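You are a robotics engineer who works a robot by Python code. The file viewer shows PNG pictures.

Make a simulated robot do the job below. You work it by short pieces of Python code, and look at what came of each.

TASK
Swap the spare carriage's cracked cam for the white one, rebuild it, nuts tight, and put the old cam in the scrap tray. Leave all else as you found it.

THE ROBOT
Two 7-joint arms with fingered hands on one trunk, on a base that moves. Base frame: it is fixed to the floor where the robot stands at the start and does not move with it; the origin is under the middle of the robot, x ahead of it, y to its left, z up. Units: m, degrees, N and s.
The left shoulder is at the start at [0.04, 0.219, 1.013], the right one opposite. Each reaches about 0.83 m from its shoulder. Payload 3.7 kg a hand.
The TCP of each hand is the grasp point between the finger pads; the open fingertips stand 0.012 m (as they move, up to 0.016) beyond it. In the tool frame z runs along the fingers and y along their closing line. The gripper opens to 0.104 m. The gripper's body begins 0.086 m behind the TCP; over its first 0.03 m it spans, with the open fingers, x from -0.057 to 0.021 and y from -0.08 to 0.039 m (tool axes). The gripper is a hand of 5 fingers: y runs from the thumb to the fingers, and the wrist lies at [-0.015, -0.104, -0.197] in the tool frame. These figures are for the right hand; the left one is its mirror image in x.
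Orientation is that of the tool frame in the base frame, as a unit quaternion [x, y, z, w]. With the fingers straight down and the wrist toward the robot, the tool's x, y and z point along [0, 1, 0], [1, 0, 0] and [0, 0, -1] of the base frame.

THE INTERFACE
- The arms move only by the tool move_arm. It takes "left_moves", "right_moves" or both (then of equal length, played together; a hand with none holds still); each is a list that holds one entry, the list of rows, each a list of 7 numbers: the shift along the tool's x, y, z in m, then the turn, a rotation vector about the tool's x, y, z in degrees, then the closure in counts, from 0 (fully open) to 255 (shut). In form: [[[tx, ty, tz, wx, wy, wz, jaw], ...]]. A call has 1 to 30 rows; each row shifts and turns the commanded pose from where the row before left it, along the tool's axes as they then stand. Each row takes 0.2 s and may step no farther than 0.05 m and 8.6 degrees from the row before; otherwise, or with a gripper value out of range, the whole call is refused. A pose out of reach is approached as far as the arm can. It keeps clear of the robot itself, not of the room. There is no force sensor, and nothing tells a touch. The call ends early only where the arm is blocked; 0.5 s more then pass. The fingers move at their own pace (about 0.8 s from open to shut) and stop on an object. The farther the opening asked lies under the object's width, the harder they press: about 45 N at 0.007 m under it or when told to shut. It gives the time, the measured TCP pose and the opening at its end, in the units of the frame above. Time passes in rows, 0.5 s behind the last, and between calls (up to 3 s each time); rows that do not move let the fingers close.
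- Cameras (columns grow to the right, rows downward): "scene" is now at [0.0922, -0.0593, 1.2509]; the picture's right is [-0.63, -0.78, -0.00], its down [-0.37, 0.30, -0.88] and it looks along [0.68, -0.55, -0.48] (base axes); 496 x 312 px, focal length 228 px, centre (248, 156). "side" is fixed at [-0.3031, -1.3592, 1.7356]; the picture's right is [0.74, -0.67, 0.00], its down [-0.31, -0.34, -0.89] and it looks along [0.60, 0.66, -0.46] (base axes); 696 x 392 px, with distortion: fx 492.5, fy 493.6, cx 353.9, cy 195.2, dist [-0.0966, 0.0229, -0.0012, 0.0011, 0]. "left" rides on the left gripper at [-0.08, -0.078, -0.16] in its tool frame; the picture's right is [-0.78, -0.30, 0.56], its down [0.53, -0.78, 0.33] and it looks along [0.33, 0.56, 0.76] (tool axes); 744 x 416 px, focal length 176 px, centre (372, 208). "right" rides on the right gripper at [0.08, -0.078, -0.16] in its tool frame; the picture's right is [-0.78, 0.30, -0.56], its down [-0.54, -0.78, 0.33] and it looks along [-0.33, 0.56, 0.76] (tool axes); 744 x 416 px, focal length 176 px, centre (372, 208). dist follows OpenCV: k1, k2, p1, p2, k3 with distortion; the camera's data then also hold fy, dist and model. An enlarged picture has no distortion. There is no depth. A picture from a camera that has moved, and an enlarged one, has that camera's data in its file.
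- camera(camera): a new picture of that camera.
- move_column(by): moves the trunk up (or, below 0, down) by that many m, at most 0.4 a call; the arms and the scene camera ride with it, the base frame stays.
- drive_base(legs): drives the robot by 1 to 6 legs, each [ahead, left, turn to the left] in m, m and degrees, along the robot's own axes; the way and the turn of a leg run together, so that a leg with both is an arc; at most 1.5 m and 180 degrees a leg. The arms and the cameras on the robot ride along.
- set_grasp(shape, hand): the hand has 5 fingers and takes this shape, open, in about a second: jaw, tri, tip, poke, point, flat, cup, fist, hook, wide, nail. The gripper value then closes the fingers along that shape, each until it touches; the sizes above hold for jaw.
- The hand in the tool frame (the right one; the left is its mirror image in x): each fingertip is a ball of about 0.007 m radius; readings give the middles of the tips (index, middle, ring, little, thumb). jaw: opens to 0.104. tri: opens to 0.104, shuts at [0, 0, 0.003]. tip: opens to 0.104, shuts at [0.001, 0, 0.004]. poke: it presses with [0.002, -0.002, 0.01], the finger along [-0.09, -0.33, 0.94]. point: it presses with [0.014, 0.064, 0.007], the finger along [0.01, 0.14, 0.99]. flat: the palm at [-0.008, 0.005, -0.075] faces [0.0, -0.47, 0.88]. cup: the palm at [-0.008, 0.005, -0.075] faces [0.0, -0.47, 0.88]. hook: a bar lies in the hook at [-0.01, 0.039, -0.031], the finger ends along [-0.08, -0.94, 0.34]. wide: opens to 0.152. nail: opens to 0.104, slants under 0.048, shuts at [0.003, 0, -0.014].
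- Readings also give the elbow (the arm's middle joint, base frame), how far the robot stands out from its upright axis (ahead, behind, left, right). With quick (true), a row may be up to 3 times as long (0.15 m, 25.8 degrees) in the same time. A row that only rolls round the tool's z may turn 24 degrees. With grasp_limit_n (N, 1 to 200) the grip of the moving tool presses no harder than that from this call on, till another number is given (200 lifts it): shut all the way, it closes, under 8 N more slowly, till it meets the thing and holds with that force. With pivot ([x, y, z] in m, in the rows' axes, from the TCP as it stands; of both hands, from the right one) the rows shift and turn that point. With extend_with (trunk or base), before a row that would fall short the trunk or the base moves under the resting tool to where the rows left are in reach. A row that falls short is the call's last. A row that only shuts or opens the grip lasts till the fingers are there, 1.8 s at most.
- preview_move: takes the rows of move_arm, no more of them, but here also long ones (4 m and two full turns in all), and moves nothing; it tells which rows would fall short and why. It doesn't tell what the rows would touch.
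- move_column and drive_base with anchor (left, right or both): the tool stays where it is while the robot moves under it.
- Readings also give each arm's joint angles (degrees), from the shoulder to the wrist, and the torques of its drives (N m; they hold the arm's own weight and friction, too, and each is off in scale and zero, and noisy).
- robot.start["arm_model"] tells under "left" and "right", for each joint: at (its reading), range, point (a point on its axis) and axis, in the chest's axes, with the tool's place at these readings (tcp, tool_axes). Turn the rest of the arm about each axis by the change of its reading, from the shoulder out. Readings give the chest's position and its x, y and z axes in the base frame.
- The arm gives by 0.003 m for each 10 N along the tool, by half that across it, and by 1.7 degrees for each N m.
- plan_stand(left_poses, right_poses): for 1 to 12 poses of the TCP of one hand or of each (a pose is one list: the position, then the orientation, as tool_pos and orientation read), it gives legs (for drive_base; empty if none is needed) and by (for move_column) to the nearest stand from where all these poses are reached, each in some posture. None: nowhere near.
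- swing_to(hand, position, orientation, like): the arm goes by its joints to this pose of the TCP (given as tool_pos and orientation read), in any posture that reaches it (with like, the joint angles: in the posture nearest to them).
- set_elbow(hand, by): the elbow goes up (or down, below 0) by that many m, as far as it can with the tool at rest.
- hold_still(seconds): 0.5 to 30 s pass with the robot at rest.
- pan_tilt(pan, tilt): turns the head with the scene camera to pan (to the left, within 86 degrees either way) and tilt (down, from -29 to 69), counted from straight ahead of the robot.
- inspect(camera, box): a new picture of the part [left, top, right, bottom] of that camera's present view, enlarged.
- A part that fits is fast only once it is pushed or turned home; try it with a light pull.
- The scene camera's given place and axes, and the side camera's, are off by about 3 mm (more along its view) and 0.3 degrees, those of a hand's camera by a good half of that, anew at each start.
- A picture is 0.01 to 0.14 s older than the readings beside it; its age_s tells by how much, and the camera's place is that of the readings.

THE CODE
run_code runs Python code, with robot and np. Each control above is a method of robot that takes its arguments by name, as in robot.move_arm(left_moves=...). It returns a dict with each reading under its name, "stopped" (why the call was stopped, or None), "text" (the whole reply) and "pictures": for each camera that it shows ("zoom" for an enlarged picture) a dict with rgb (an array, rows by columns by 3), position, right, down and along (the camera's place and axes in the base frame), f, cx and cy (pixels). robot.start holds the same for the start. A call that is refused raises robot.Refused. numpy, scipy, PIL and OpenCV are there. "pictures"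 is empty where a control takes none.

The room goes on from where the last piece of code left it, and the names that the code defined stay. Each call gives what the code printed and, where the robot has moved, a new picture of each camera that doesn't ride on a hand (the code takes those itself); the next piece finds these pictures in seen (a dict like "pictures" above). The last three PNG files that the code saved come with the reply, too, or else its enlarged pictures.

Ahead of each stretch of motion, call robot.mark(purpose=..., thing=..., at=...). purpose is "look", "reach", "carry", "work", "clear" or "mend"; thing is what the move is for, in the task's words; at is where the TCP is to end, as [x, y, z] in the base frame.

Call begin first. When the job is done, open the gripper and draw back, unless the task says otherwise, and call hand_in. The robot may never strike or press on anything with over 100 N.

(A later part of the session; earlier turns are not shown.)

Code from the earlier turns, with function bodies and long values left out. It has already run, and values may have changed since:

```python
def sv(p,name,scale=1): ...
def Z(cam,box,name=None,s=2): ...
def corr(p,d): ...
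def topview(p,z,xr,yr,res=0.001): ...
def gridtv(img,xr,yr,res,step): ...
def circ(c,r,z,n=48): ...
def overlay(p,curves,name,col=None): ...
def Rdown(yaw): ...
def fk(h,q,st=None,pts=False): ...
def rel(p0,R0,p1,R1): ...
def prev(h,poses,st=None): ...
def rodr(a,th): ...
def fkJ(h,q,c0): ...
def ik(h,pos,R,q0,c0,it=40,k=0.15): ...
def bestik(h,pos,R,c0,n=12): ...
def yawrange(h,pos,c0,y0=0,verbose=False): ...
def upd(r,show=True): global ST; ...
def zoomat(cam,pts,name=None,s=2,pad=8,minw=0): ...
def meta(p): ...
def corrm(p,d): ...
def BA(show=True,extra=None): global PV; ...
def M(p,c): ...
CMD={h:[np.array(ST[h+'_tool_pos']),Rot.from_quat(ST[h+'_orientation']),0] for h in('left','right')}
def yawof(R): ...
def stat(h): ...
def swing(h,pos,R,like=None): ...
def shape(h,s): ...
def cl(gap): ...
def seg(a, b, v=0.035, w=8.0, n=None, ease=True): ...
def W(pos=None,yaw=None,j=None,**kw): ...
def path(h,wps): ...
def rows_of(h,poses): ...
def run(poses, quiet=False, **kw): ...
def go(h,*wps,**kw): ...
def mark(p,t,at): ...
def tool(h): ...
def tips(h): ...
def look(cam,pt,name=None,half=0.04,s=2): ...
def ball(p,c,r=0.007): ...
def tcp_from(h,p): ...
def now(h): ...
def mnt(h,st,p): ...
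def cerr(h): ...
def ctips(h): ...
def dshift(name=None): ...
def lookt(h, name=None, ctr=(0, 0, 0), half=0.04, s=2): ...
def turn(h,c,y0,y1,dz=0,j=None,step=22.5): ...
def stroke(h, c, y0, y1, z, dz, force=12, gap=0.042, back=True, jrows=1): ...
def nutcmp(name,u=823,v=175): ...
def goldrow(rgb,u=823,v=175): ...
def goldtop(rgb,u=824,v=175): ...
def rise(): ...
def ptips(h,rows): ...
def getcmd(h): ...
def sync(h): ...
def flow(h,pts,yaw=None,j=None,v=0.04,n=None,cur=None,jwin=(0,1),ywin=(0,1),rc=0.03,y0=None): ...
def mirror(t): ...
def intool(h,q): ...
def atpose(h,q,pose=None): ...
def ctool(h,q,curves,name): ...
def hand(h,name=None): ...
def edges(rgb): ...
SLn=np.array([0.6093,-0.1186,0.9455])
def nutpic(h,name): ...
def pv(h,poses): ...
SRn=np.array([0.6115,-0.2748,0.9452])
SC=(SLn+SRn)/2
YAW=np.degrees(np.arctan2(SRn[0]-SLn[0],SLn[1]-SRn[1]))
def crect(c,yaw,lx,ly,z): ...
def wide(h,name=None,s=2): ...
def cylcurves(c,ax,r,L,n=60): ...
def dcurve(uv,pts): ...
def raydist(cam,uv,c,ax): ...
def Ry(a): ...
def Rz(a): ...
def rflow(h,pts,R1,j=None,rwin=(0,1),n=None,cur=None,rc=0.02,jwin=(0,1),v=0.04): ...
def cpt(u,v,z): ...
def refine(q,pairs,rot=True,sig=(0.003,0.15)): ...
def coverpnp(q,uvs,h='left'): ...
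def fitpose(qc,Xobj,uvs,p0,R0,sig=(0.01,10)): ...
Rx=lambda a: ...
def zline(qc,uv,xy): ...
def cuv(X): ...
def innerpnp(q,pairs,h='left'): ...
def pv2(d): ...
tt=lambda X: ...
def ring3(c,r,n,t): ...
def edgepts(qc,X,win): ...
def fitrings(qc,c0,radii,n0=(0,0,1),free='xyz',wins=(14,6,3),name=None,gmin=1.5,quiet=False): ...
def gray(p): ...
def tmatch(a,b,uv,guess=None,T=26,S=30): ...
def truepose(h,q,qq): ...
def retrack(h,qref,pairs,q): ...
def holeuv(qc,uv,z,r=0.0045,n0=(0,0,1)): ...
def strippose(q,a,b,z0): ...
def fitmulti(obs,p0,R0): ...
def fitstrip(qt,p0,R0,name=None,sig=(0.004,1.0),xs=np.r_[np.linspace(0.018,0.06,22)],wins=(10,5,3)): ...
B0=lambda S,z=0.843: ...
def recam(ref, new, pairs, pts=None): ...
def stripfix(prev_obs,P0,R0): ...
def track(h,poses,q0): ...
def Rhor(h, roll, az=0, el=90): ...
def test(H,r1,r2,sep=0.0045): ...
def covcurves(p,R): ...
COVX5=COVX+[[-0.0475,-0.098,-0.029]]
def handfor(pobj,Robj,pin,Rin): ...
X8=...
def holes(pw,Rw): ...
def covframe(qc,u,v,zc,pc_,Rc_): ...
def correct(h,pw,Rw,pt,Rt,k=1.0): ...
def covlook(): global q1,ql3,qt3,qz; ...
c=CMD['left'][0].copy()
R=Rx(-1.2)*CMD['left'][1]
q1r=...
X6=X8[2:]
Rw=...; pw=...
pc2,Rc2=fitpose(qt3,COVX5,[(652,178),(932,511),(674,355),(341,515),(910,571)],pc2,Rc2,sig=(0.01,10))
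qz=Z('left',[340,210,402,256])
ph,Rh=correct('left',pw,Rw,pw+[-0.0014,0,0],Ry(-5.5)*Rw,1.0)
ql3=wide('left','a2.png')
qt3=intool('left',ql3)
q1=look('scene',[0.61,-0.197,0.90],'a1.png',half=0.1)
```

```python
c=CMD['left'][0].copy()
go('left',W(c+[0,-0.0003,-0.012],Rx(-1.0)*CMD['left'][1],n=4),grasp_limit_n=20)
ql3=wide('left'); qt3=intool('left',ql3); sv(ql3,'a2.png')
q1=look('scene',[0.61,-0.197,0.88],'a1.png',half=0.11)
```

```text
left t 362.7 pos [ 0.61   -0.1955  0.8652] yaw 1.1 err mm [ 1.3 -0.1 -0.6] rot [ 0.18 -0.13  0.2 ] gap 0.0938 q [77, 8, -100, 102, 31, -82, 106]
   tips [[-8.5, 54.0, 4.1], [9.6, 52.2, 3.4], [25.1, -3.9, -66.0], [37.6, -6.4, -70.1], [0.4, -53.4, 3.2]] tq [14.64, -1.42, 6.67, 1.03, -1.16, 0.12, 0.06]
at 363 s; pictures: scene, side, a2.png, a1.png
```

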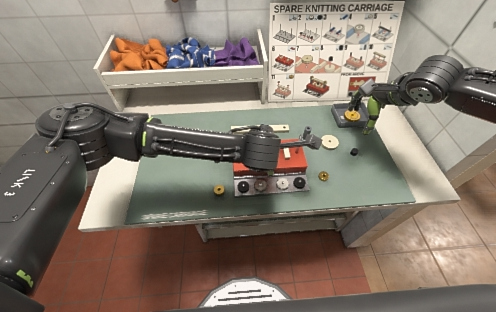

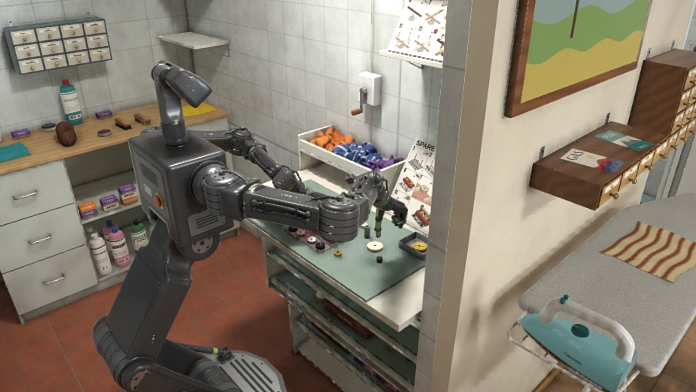

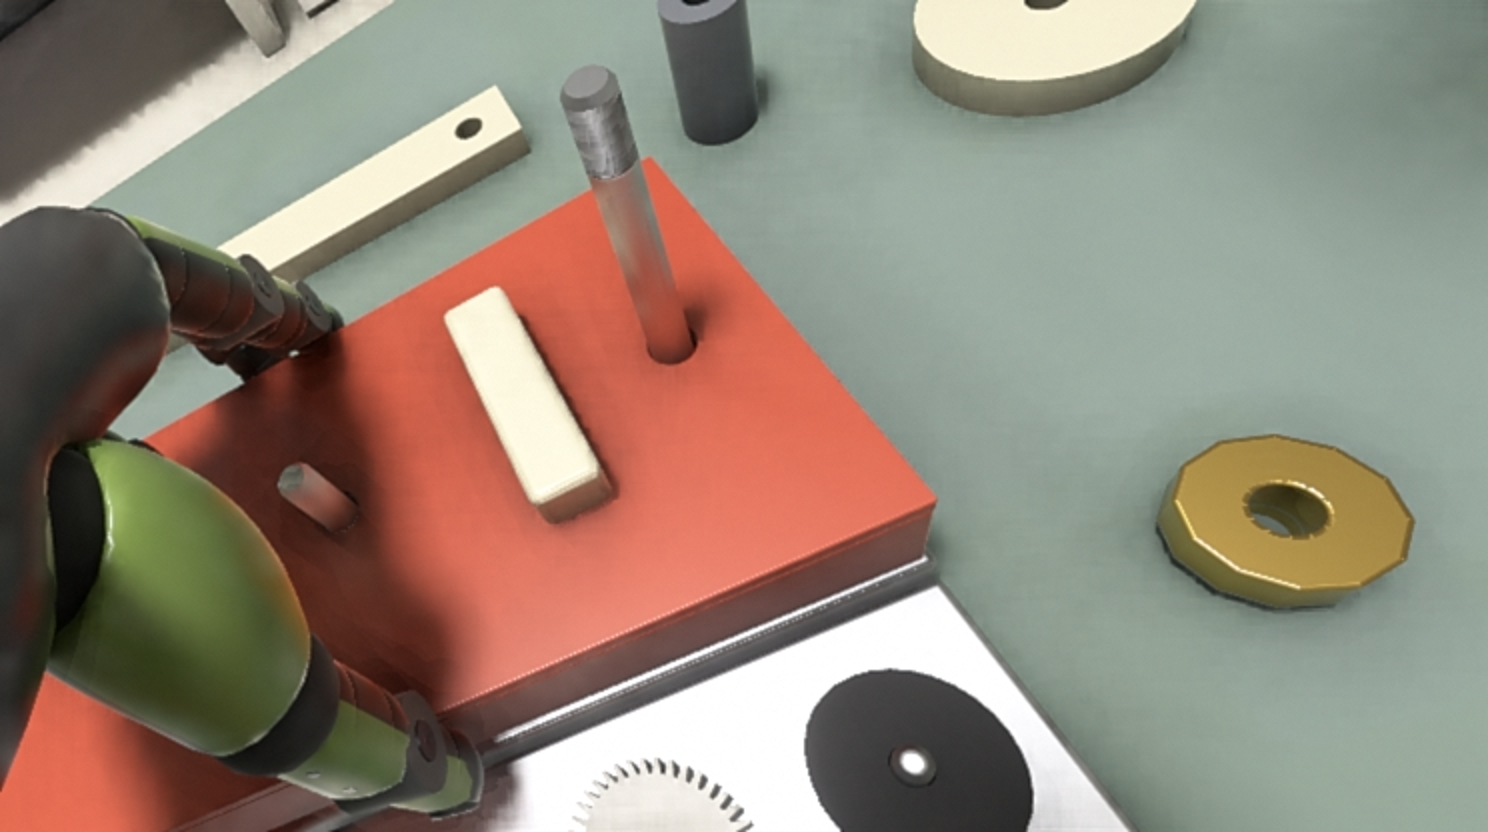

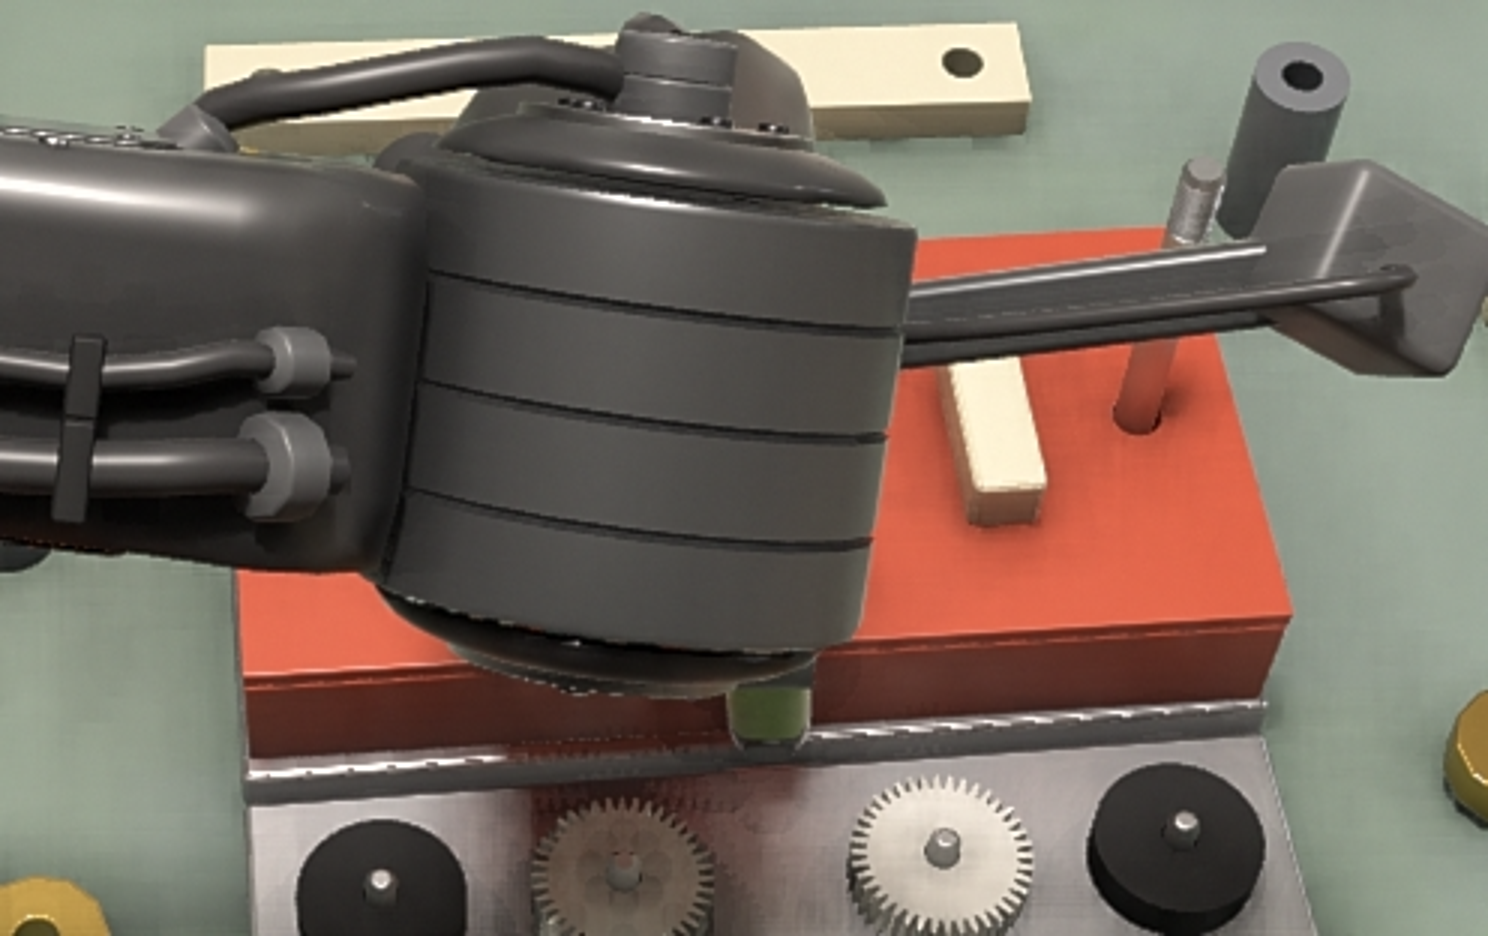

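```python
mark('clear','red cover',[0.62,0.0,1.04])
c=CMD['left'][0].copy()
ps=path('left',[W(j=0,n=2),W(c+[0,0,0.03],n=1)])
ps+=rflow('left',[[c[0],c[1],0.935],[c[0],c[1],0.97]],Rdown(0),cur=ps[-1],n=2)
ps+=rflow('left',[[c[0],c[1]+0.01,1.0],[0.62,-0.08,1.04],[0.62,0.0,1.04]],Rhor('left',0),cur=ps[-1],j=cl(0.078),rc=0.04)
print(len(ps),np.round([x[0] for x in ps],3))
if pv('left',ps): run({'left':ps})
q1=look('scene',[0.61,-0.197,0.88],None,half=0.11)
overlay(q1,[crect(SC,YAW,0.095,0.196,0.872),crect(SC,YAW,0.095,0.196,0.843),np.array([SRn]),np.array([SLn])],'a1.png')
qr=wide('right','a2.png')
```

```text
17 [[ 0.609 -0.195  0.866]
 [ 0.609 -0.195  0.866]
 [ 0.609 -0.195  0.896]
 [ 0.609 -0.195  0.917]
 [ 0.609 -0.195  0.949]
 [ 0.609 -0.195  0.97 ]
 [ 0.609 -0.192  0.98 ]
 [ 0.609 -0.182  0.993]
 [ 0.611 -0.166  1.005]
 [ 0.613 -0.145  1.015]
 [ 0.616 -0.121  1.024]
 [ 0.618 -0.096  1.033]
 [ 0.619 -0.071  1.038]
 [ 0.62  -0.047  1.04 ]
 [ 0.62  -0.026  1.04 ]
 [ 0.62  -0.01   1.04 ]
 [ 0.62   0.     1.04 ]]
left t 367.5 pos [6.1960e-01 1.0000e-03 1.0409e+00] yaw -0.2 err mm [-0.4  1.   0.9] rot [-0.06  0.06 -0.17] gap 0.0766 q [77, 66, -104, 113, 66, 22, 97]
   tips [[-7.8, 45.9, 3.6], [8.9, 44.8, 4.9], [24.4, -6.7, -56.6], [35.6, -8.6, -61.5], [0.0, -44.4, 3.2]] tq [10.84, 0.12, 6.59, 0.69, -0.13, 1.14, 0.04]
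at 368 s; pictures: scene, side, a1.png, a2.png
```

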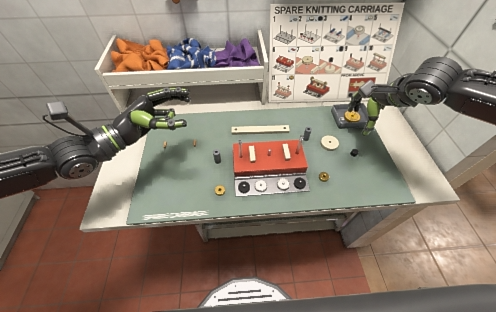

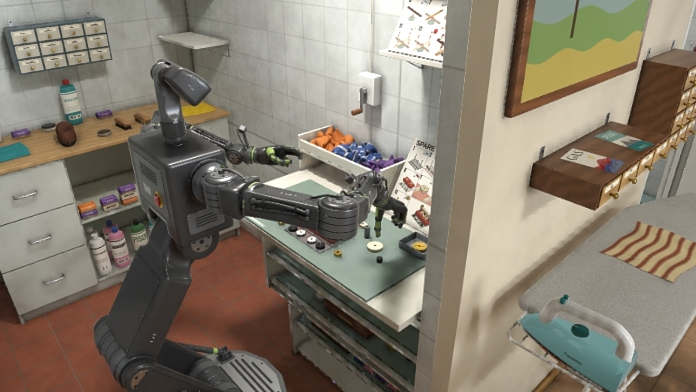

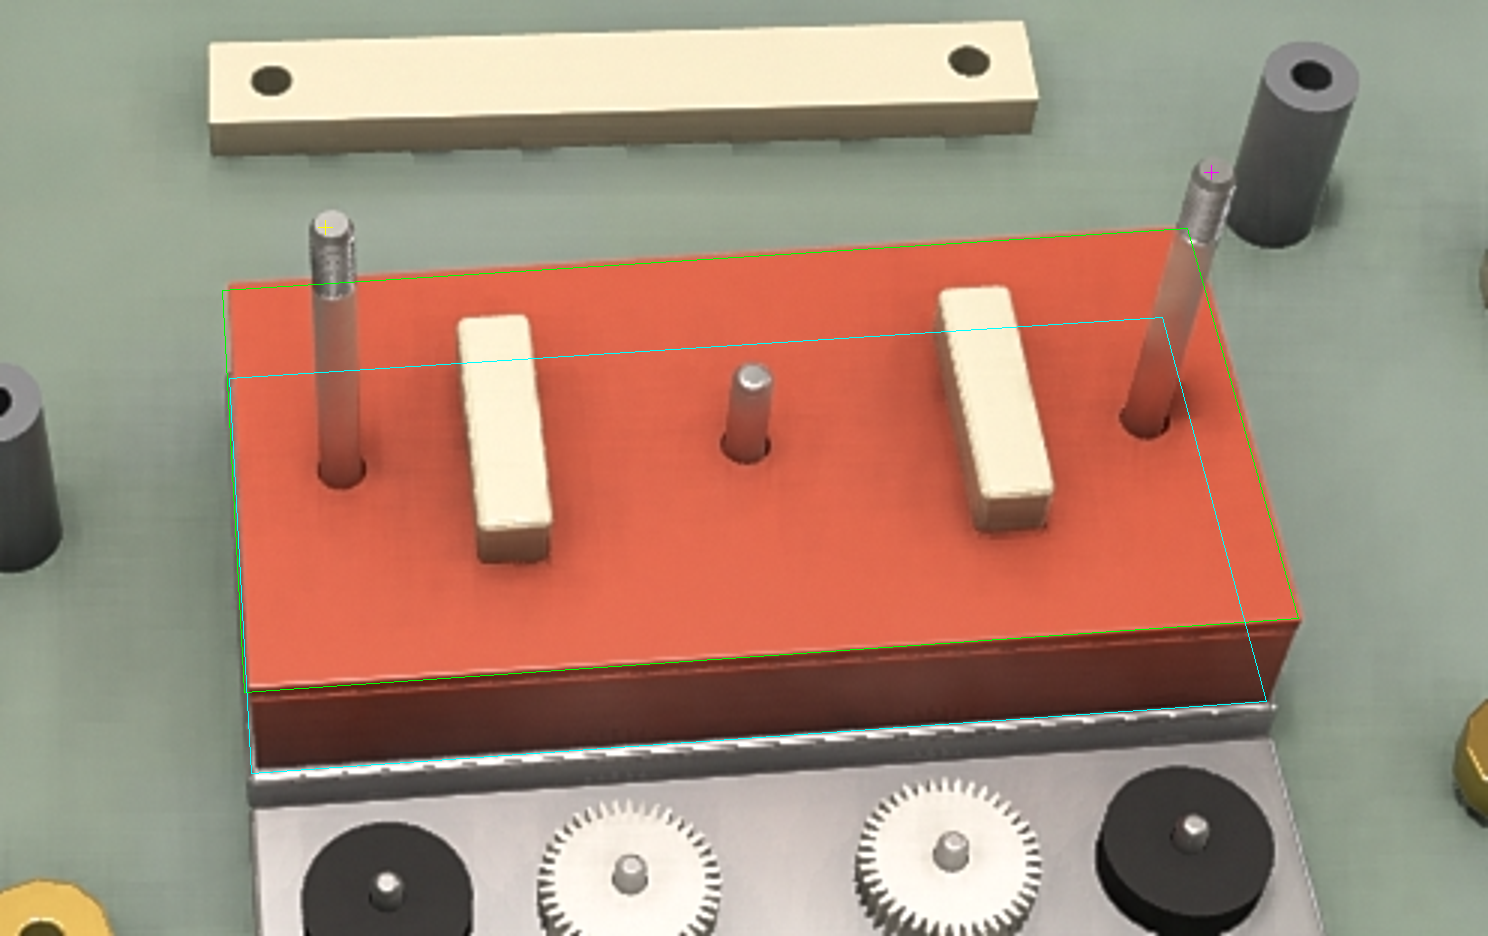

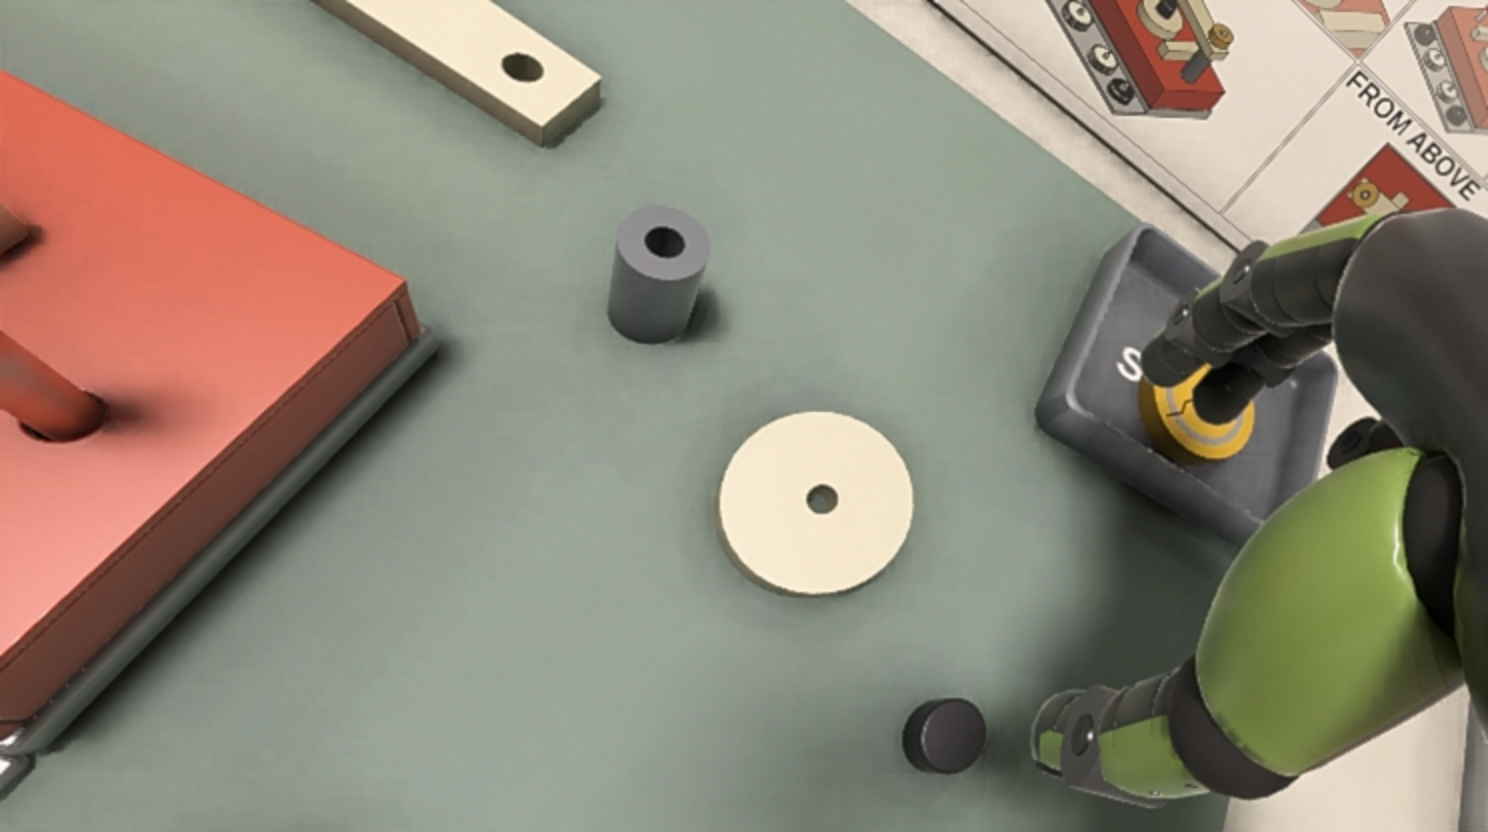

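```python
qa=atpose('right',qr)
v=fitrings(qa,np.array([0.6681,-0.3935,0.8435]),[0.026],free='xyz',wins=(20,8,3))
q1=look('scene',[0.668,-0.3935,0.84],None,half=0.05); v1=fitrings(q1,np.array([0.6681,-0.3935,0.8435]),[0.026],free='xyr',wins=(14,6,3))
mark('reach','dial',[0.6685,-0.3935,0.8425])
ps=flow('right',[[0.6688,-0.3945,0.885],[0.6688,-0.3945,0.860]],yaw=0,n=4)
if pv('right',ps): run({'right':ps})
qr=hand('right'); qt=intool('right',qr)
v=fitrings(qt,np.array([0.001,0.0,0.0165]),[0.026],free='xyz',wins=(24,10,4),name='a1.png')
```

```text
centre mm [ 666.  -394.3  843.3] tilt [0. 0.] r 26.0 inl 90 / 90
centre mm [ 667.7 -393.4  843.5] tilt [0. 0.] r 25.9 inl 89 / 90
right t 369.3 pos [ 0.6729 -0.396   0.8601] yaw -0.2 err mm [ 4.1 -1.5  0.1] rot [ 0.16  0.16 -0.16] gap 0.0765 q [82, 61, -102, 105, 47, -50, 63]
   tips [[8.9, 44.7, 3.4], [-8.8, 43.5, 3.9], [-24.6, -7.0, -54.6], [-36.7, -8.3, -61.8], [0.0, -44.8, 3.1]] tq [12.11, 1.46, 6.48, 0.41, -0.45, 0.39, -0.01]
centre mm [ 2.2 -4.6 17.7] tilt [0. 0.] r 26.0 inl 88 / 89
at 369 s; pictures: scene, side, a1.png
```

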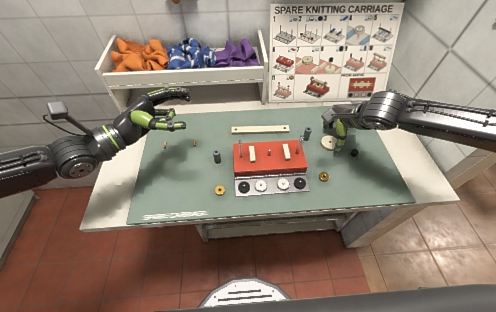

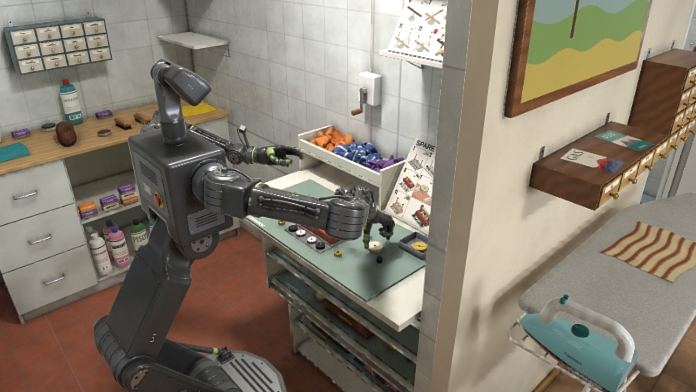

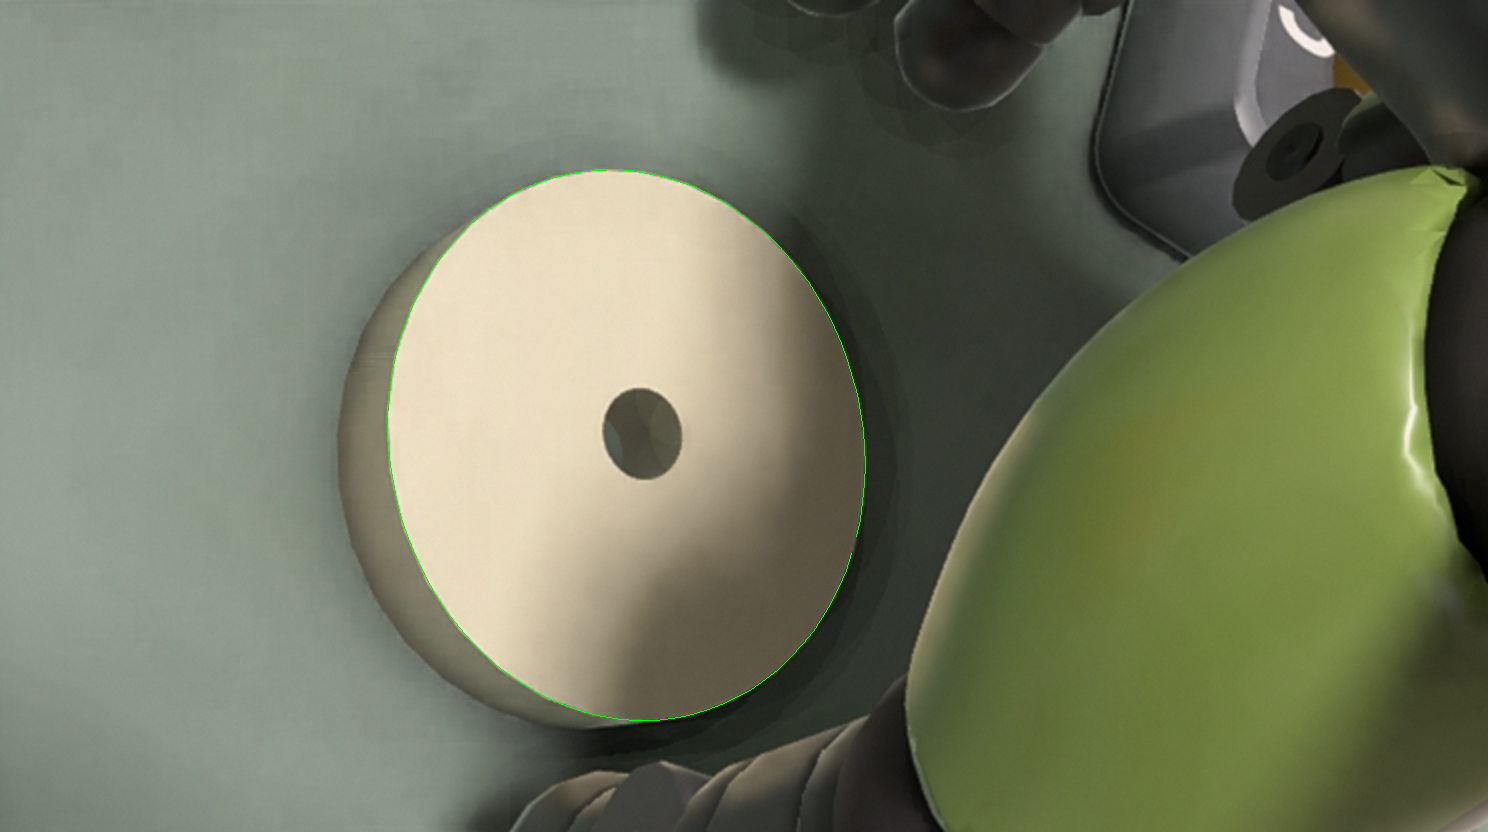

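```python
go('right',W(d=[-0.0026,0.0016,-0.0187],n=2))
qr=hand('right'); qt=intool('right',qr)
v=fitrings(qt,np.array([0.0,-0.001,-0.001]),[0.026],free='xyz',wins=(24,10,4),name='a1.png')
```

```text
right t 370.0 pos [ 0.6671 -0.3952  0.8429] yaw -0.2 err mm [ 0.9 -2.3  1.6] rot [ 0.16  0.16 -0.16] gap 0.0765 q [79, 61, -102, 105, 44, -49, 65]
   tips [[8.9, 44.7, 3.4], [-8.8, 43.5, 3.9], [-24.6, -7.0, -54.6], [-36.7, -8.3, -61.8], [0.0, -44.8, 3.1]] tq [12.22, 1.46, 6.34, 0.68, -0.61, 0.37, 0.06]
centre mm [ 1.4 -0.2  1. ] tilt [0. 0.] r 26.0 inl 84 / 87
at 370 s; pictures: scene, side, a1.png
```

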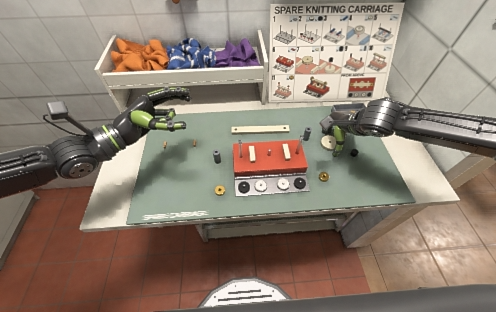

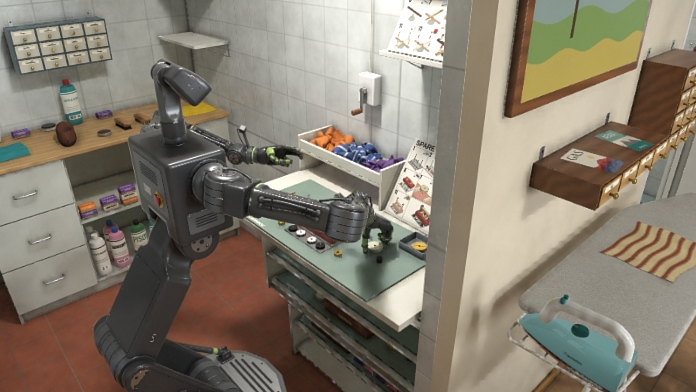

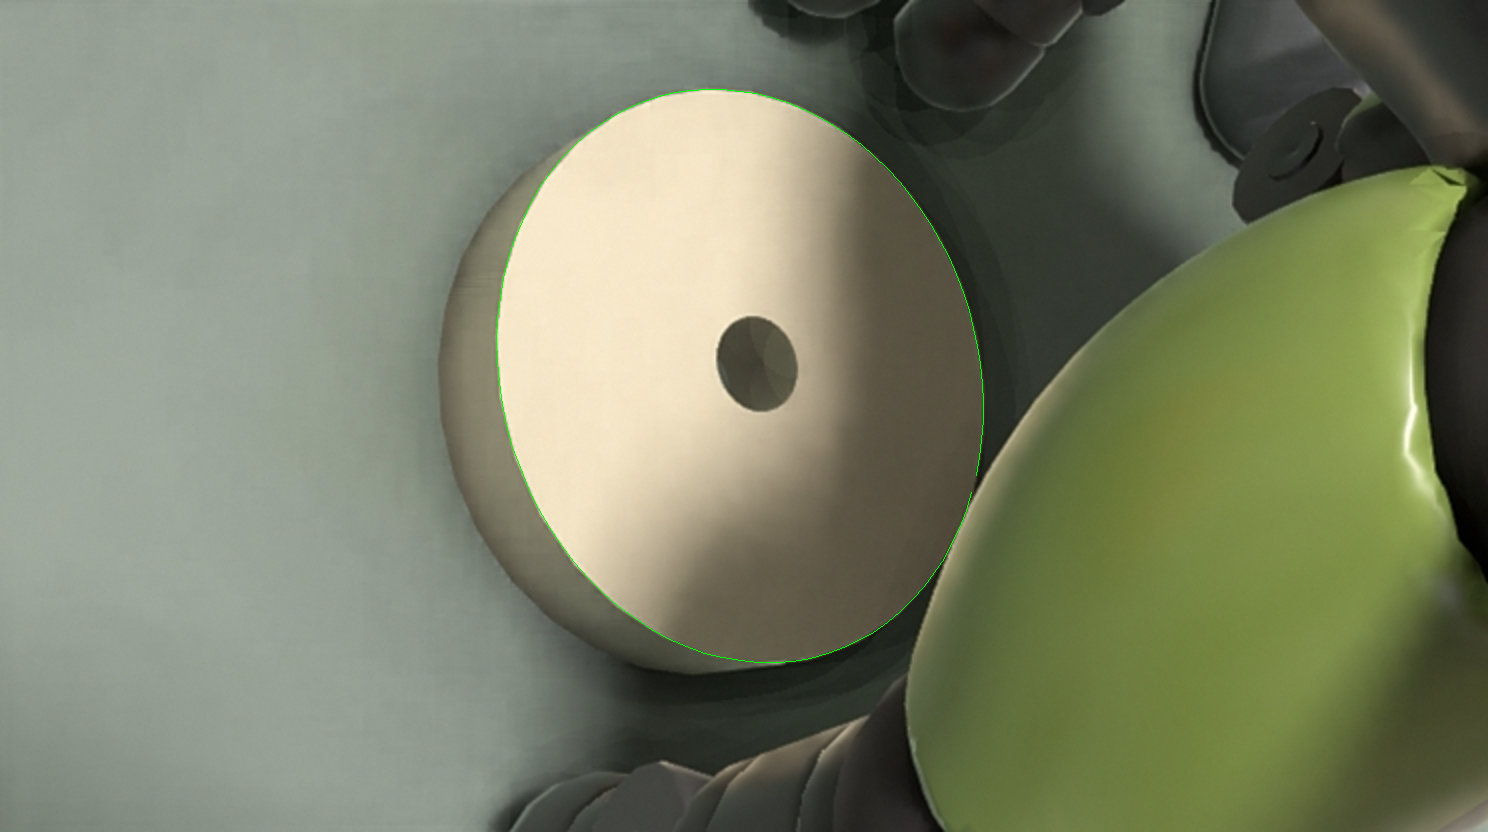

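```python
go('right',W(d=[0,0.001,-0.0023],j=cl(0.066),n=1),W(j=255,n=1),W(n=2),grasp_limit_n=14)
qr=hand('right'); v=fitrings(intool('right',qr),np.array([0.0,-0.001,-0.001]),[0.026],free='xyzab',wins=(24,10,4))
mark('carry','dial',[0.62,-0.125,1.04])
go('right',W(d=[0,0,0.008],n=1),W(d=[0,0,0.022],n=1),grasp_limit_n=14)
qr=hand('right'); v=fitrings(intool('right',qr),v[:3],[0.026],free='xyzab',wins=(24,10,4),name='a1.png')
```

```text
right t 372.1 pos [ 0.6663 -0.3942  0.8415] yaw -0.3 err mm [ 0.1 -2.3  2.5] rot [ 0.08  0.08 -0.32] gap 0.0452 q [79, 61, -102, 105, 43, -49, 65]
   tips [[8.8, 30.6, 3.7], [-9.3, 29.5, 3.6], [-25.3, -6.7, -56.6], [-37.9, -7.4, -63.0], [-0.1, -29.7, 3.0]] tq [11.1, 1.46, 5.13, 0.54, -0.26, 0.09, -0.05]
centre mm [ 0.1  0.  -2.6] tilt [0.2 0.4] r 26.0 inl 60 / 66
right t 373.1 pos [ 0.6652 -0.3922  0.871 ] yaw -0.2 err mm [-1.  -0.3  2. ] rot [ 0.08  0.24 -0.16] gap 0.0424 q [85, 62, -104, 108, 48, -52, 64]
   tips [[9.2, 28.6, 3.8], [-9.1, 29.6, 3.7], [-24.8, -5.2, -64.8], [-35.5, -5.7, -68.4], [-0.5, -28.7, 3.3]] tq [11.54, 0.34, 6.49, 0.23, -0.52, 0.4, -0.01]
centre mm [-0.1  1.5 -0.8] tilt [-0.6  0.7] r 26.0 inl 52 / 64
at 373 s; pictures: scene, side, a1.png
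```

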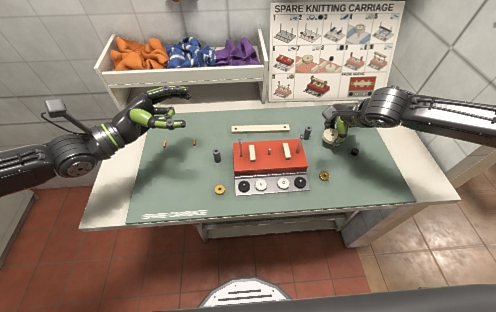

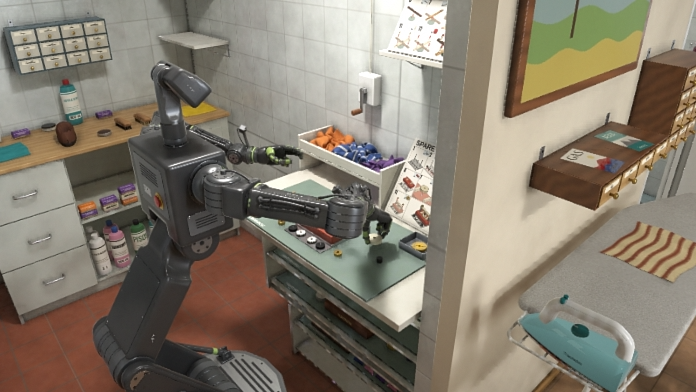

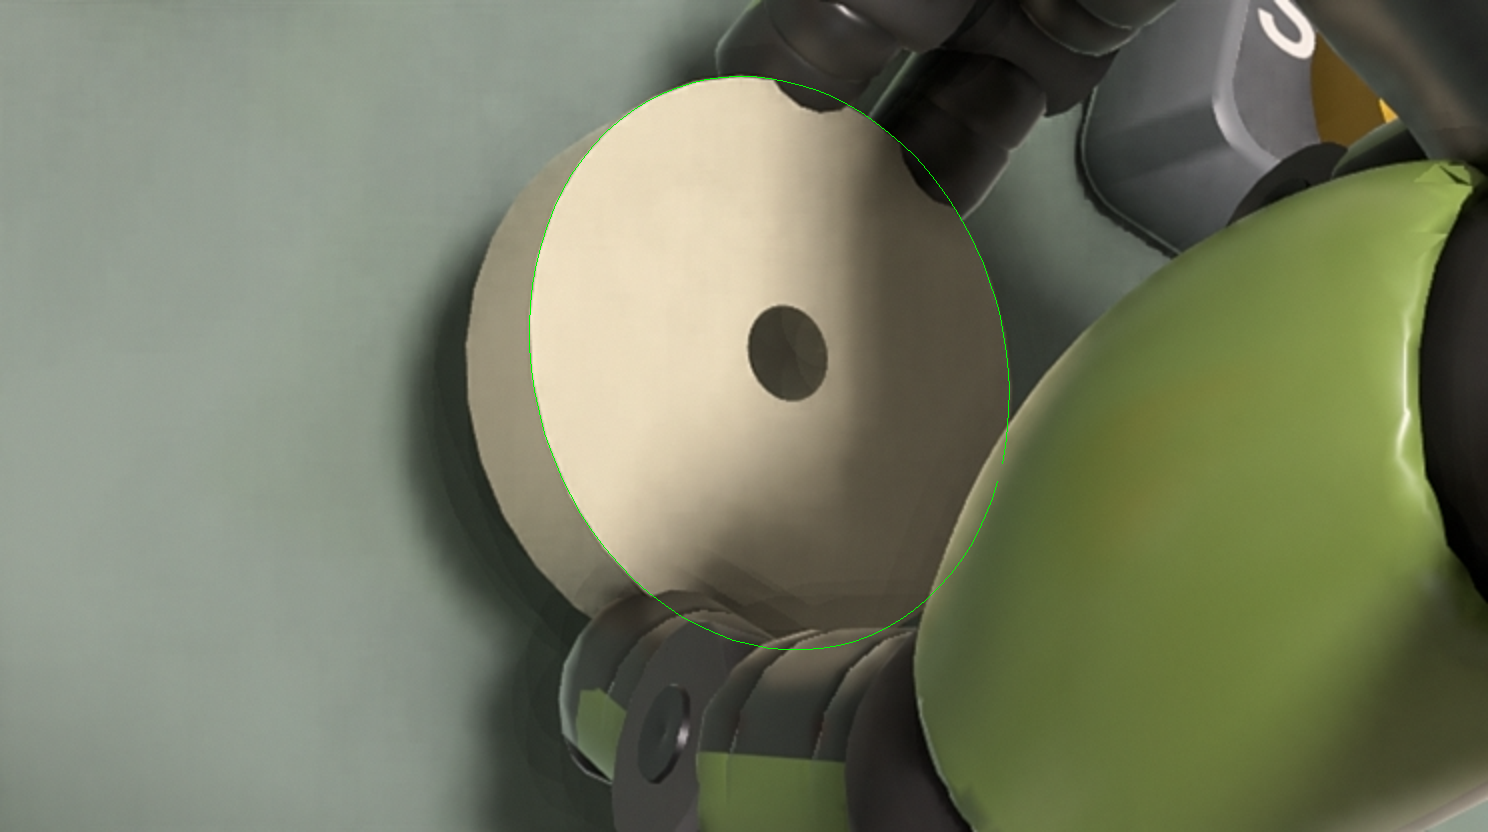

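```python
qr=hand('right'); v=fitrings(intool('right',qr),v[:3],[0.026],free='xyzab',wins=(10,4),name='a1.png')
r=robot.camera(camera='right'); print(r['text'][:600])
q2=look('side',CMD['right'][0],'a2.png',half=0.045)
q1=look('scene',CMD['right'][0],'a3.png',half=0.045)
```

```text
centre mm [ 0.2  1.  -1.7] tilt [0.  0.8] r 26.0 inl 52 / 65
taken
at 373 s; pictures: a1.png, a2.png, a3.png
```

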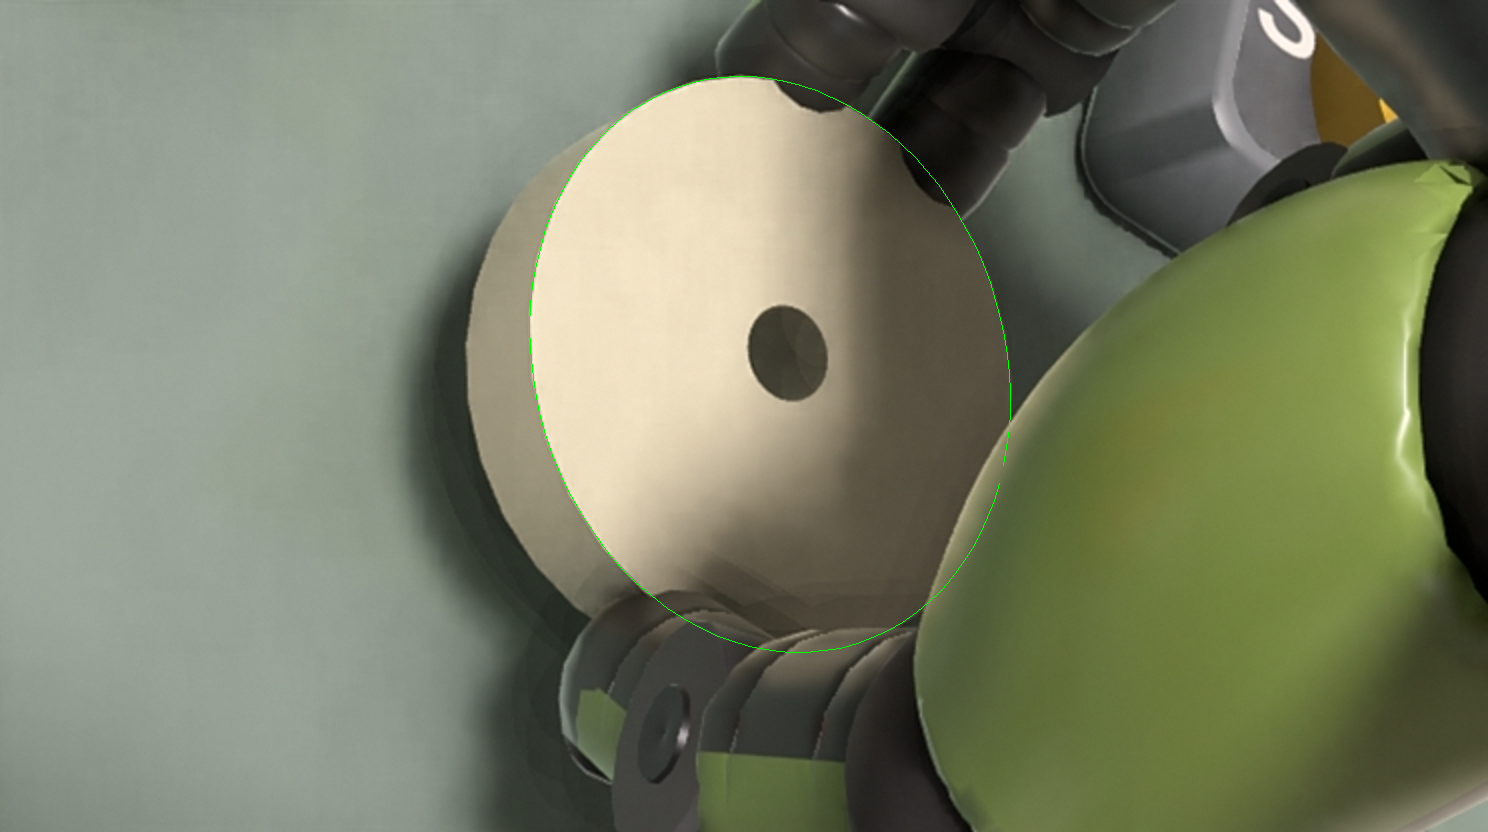

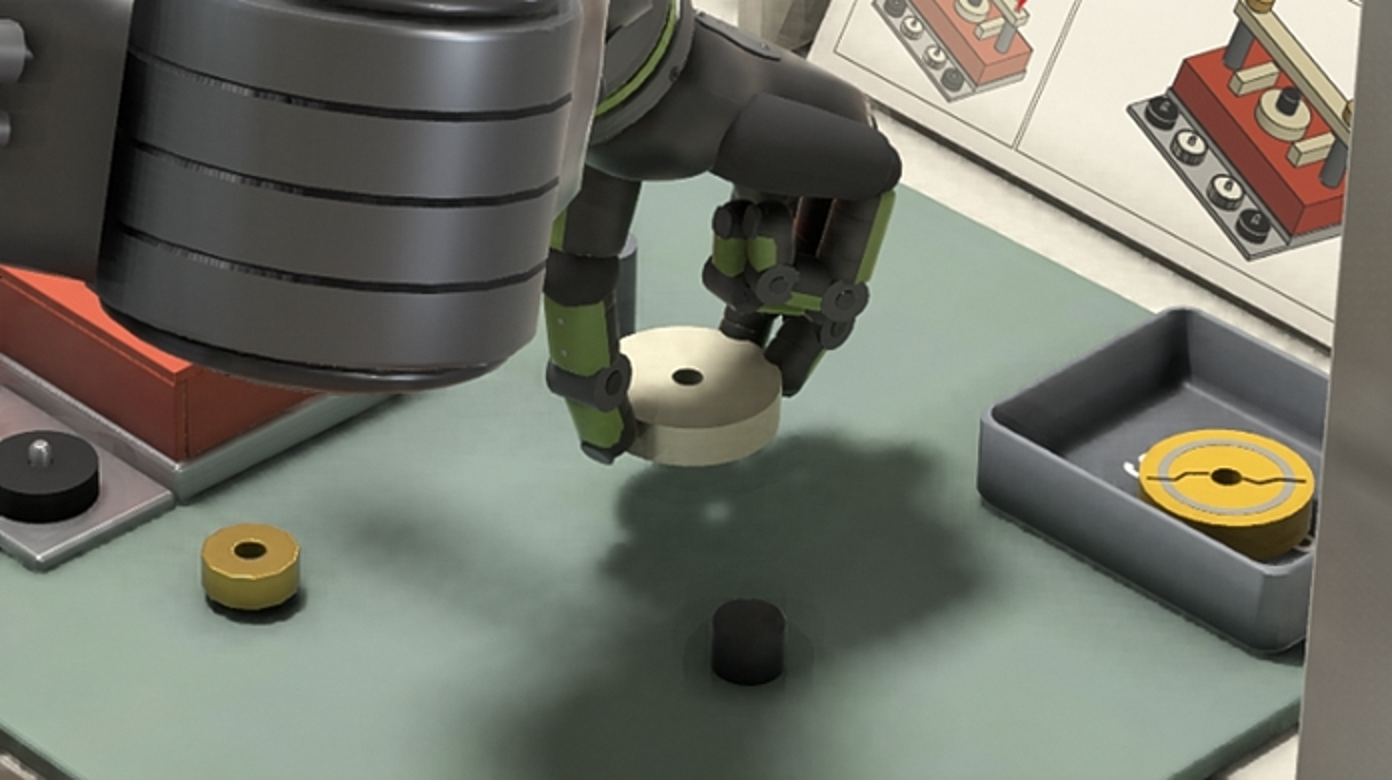

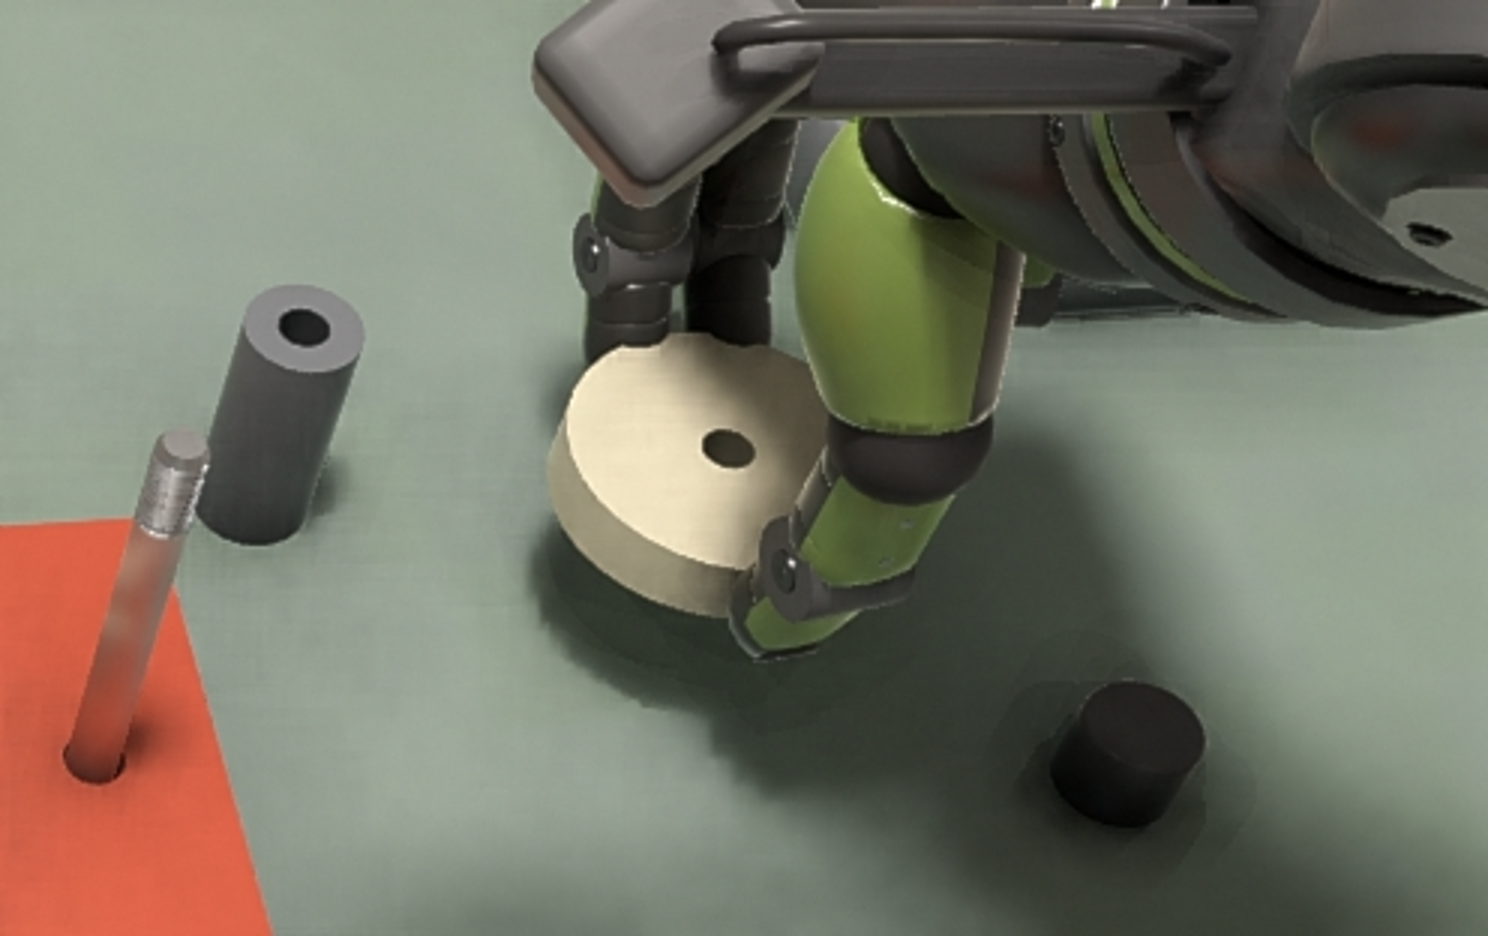

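```python
c=CMD['right'][0].copy()
ps=rflow('right',[[c[0],c[1],0.96],[0.635,-0.30,1.04],[0.62,-0.17,1.04]],Rhor('right',0),rwin=(0.25,1),rc=0.05,n=16)
print(len(ps),np.round([x[0] for x in ps],3))
if pv('right',ps): run({'right':ps},grasp_limit_n=14)
qr=hand('right'); v=fitrings(intool('right',qr),v[:3],[0.026],free='xyzab',wins=(16,8,4),name='a1.png')
DC=CMD['right'][0]+CMD['right'][1].apply(v[:3]+[0,0,0.0125]); print(DC)
ql=look('left',DC,'a2.png',half=0.05)
```

```text
16 [[ 0.666 -0.392  0.879]
 [ 0.666 -0.392  0.893]
 [ 0.666 -0.392  0.911]
 [ 0.665 -0.39   0.933]
 [ 0.663 -0.383  0.955]
 [ 0.659 -0.37   0.977]
 [ 0.652 -0.351  0.996]
 [ 0.645 -0.33   1.013]
 [ 0.639 -0.308  1.027]
 [ 0.634 -0.282  1.036]
 [ 0.63  -0.257  1.04 ]
 [ 0.627 -0.233  1.04 ]
 [ 0.625 -0.212  1.04 ]
 [ 0.623 -0.194  1.04 ]
 [ 0.621 -0.18   1.04 ]
 [ 0.62  -0.17   1.04 ]]
right t 377.3 pos [ 0.6186 -0.1711  1.0403] yaw 0.1 err mm [-1.4 -1.1  0.3] rot [-0.29  0.29  0.06] gap 0.0424 q [45, 59, -65, 116, 57, 3, 98]
   tips [[9.2, 28.6, 3.8], [-9.1, 29.6, 3.7], [-24.4, -4.6, -66.7], [-37.2, -6.0, -69.8], [-0.5, -28.7, 3.3]] tq [9.86, 4.75, 6.32, 3.32, -0.08, 1.26, -0.05]
centre mm [ 0.1  1.  -1.3] tilt [0.1 0.7] r 26.0 inl 52 / 57
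[ 0.62104647 -0.15880195  1.04006952]
at 377 s; pictures: scene, side, a1.png, a2.png
```

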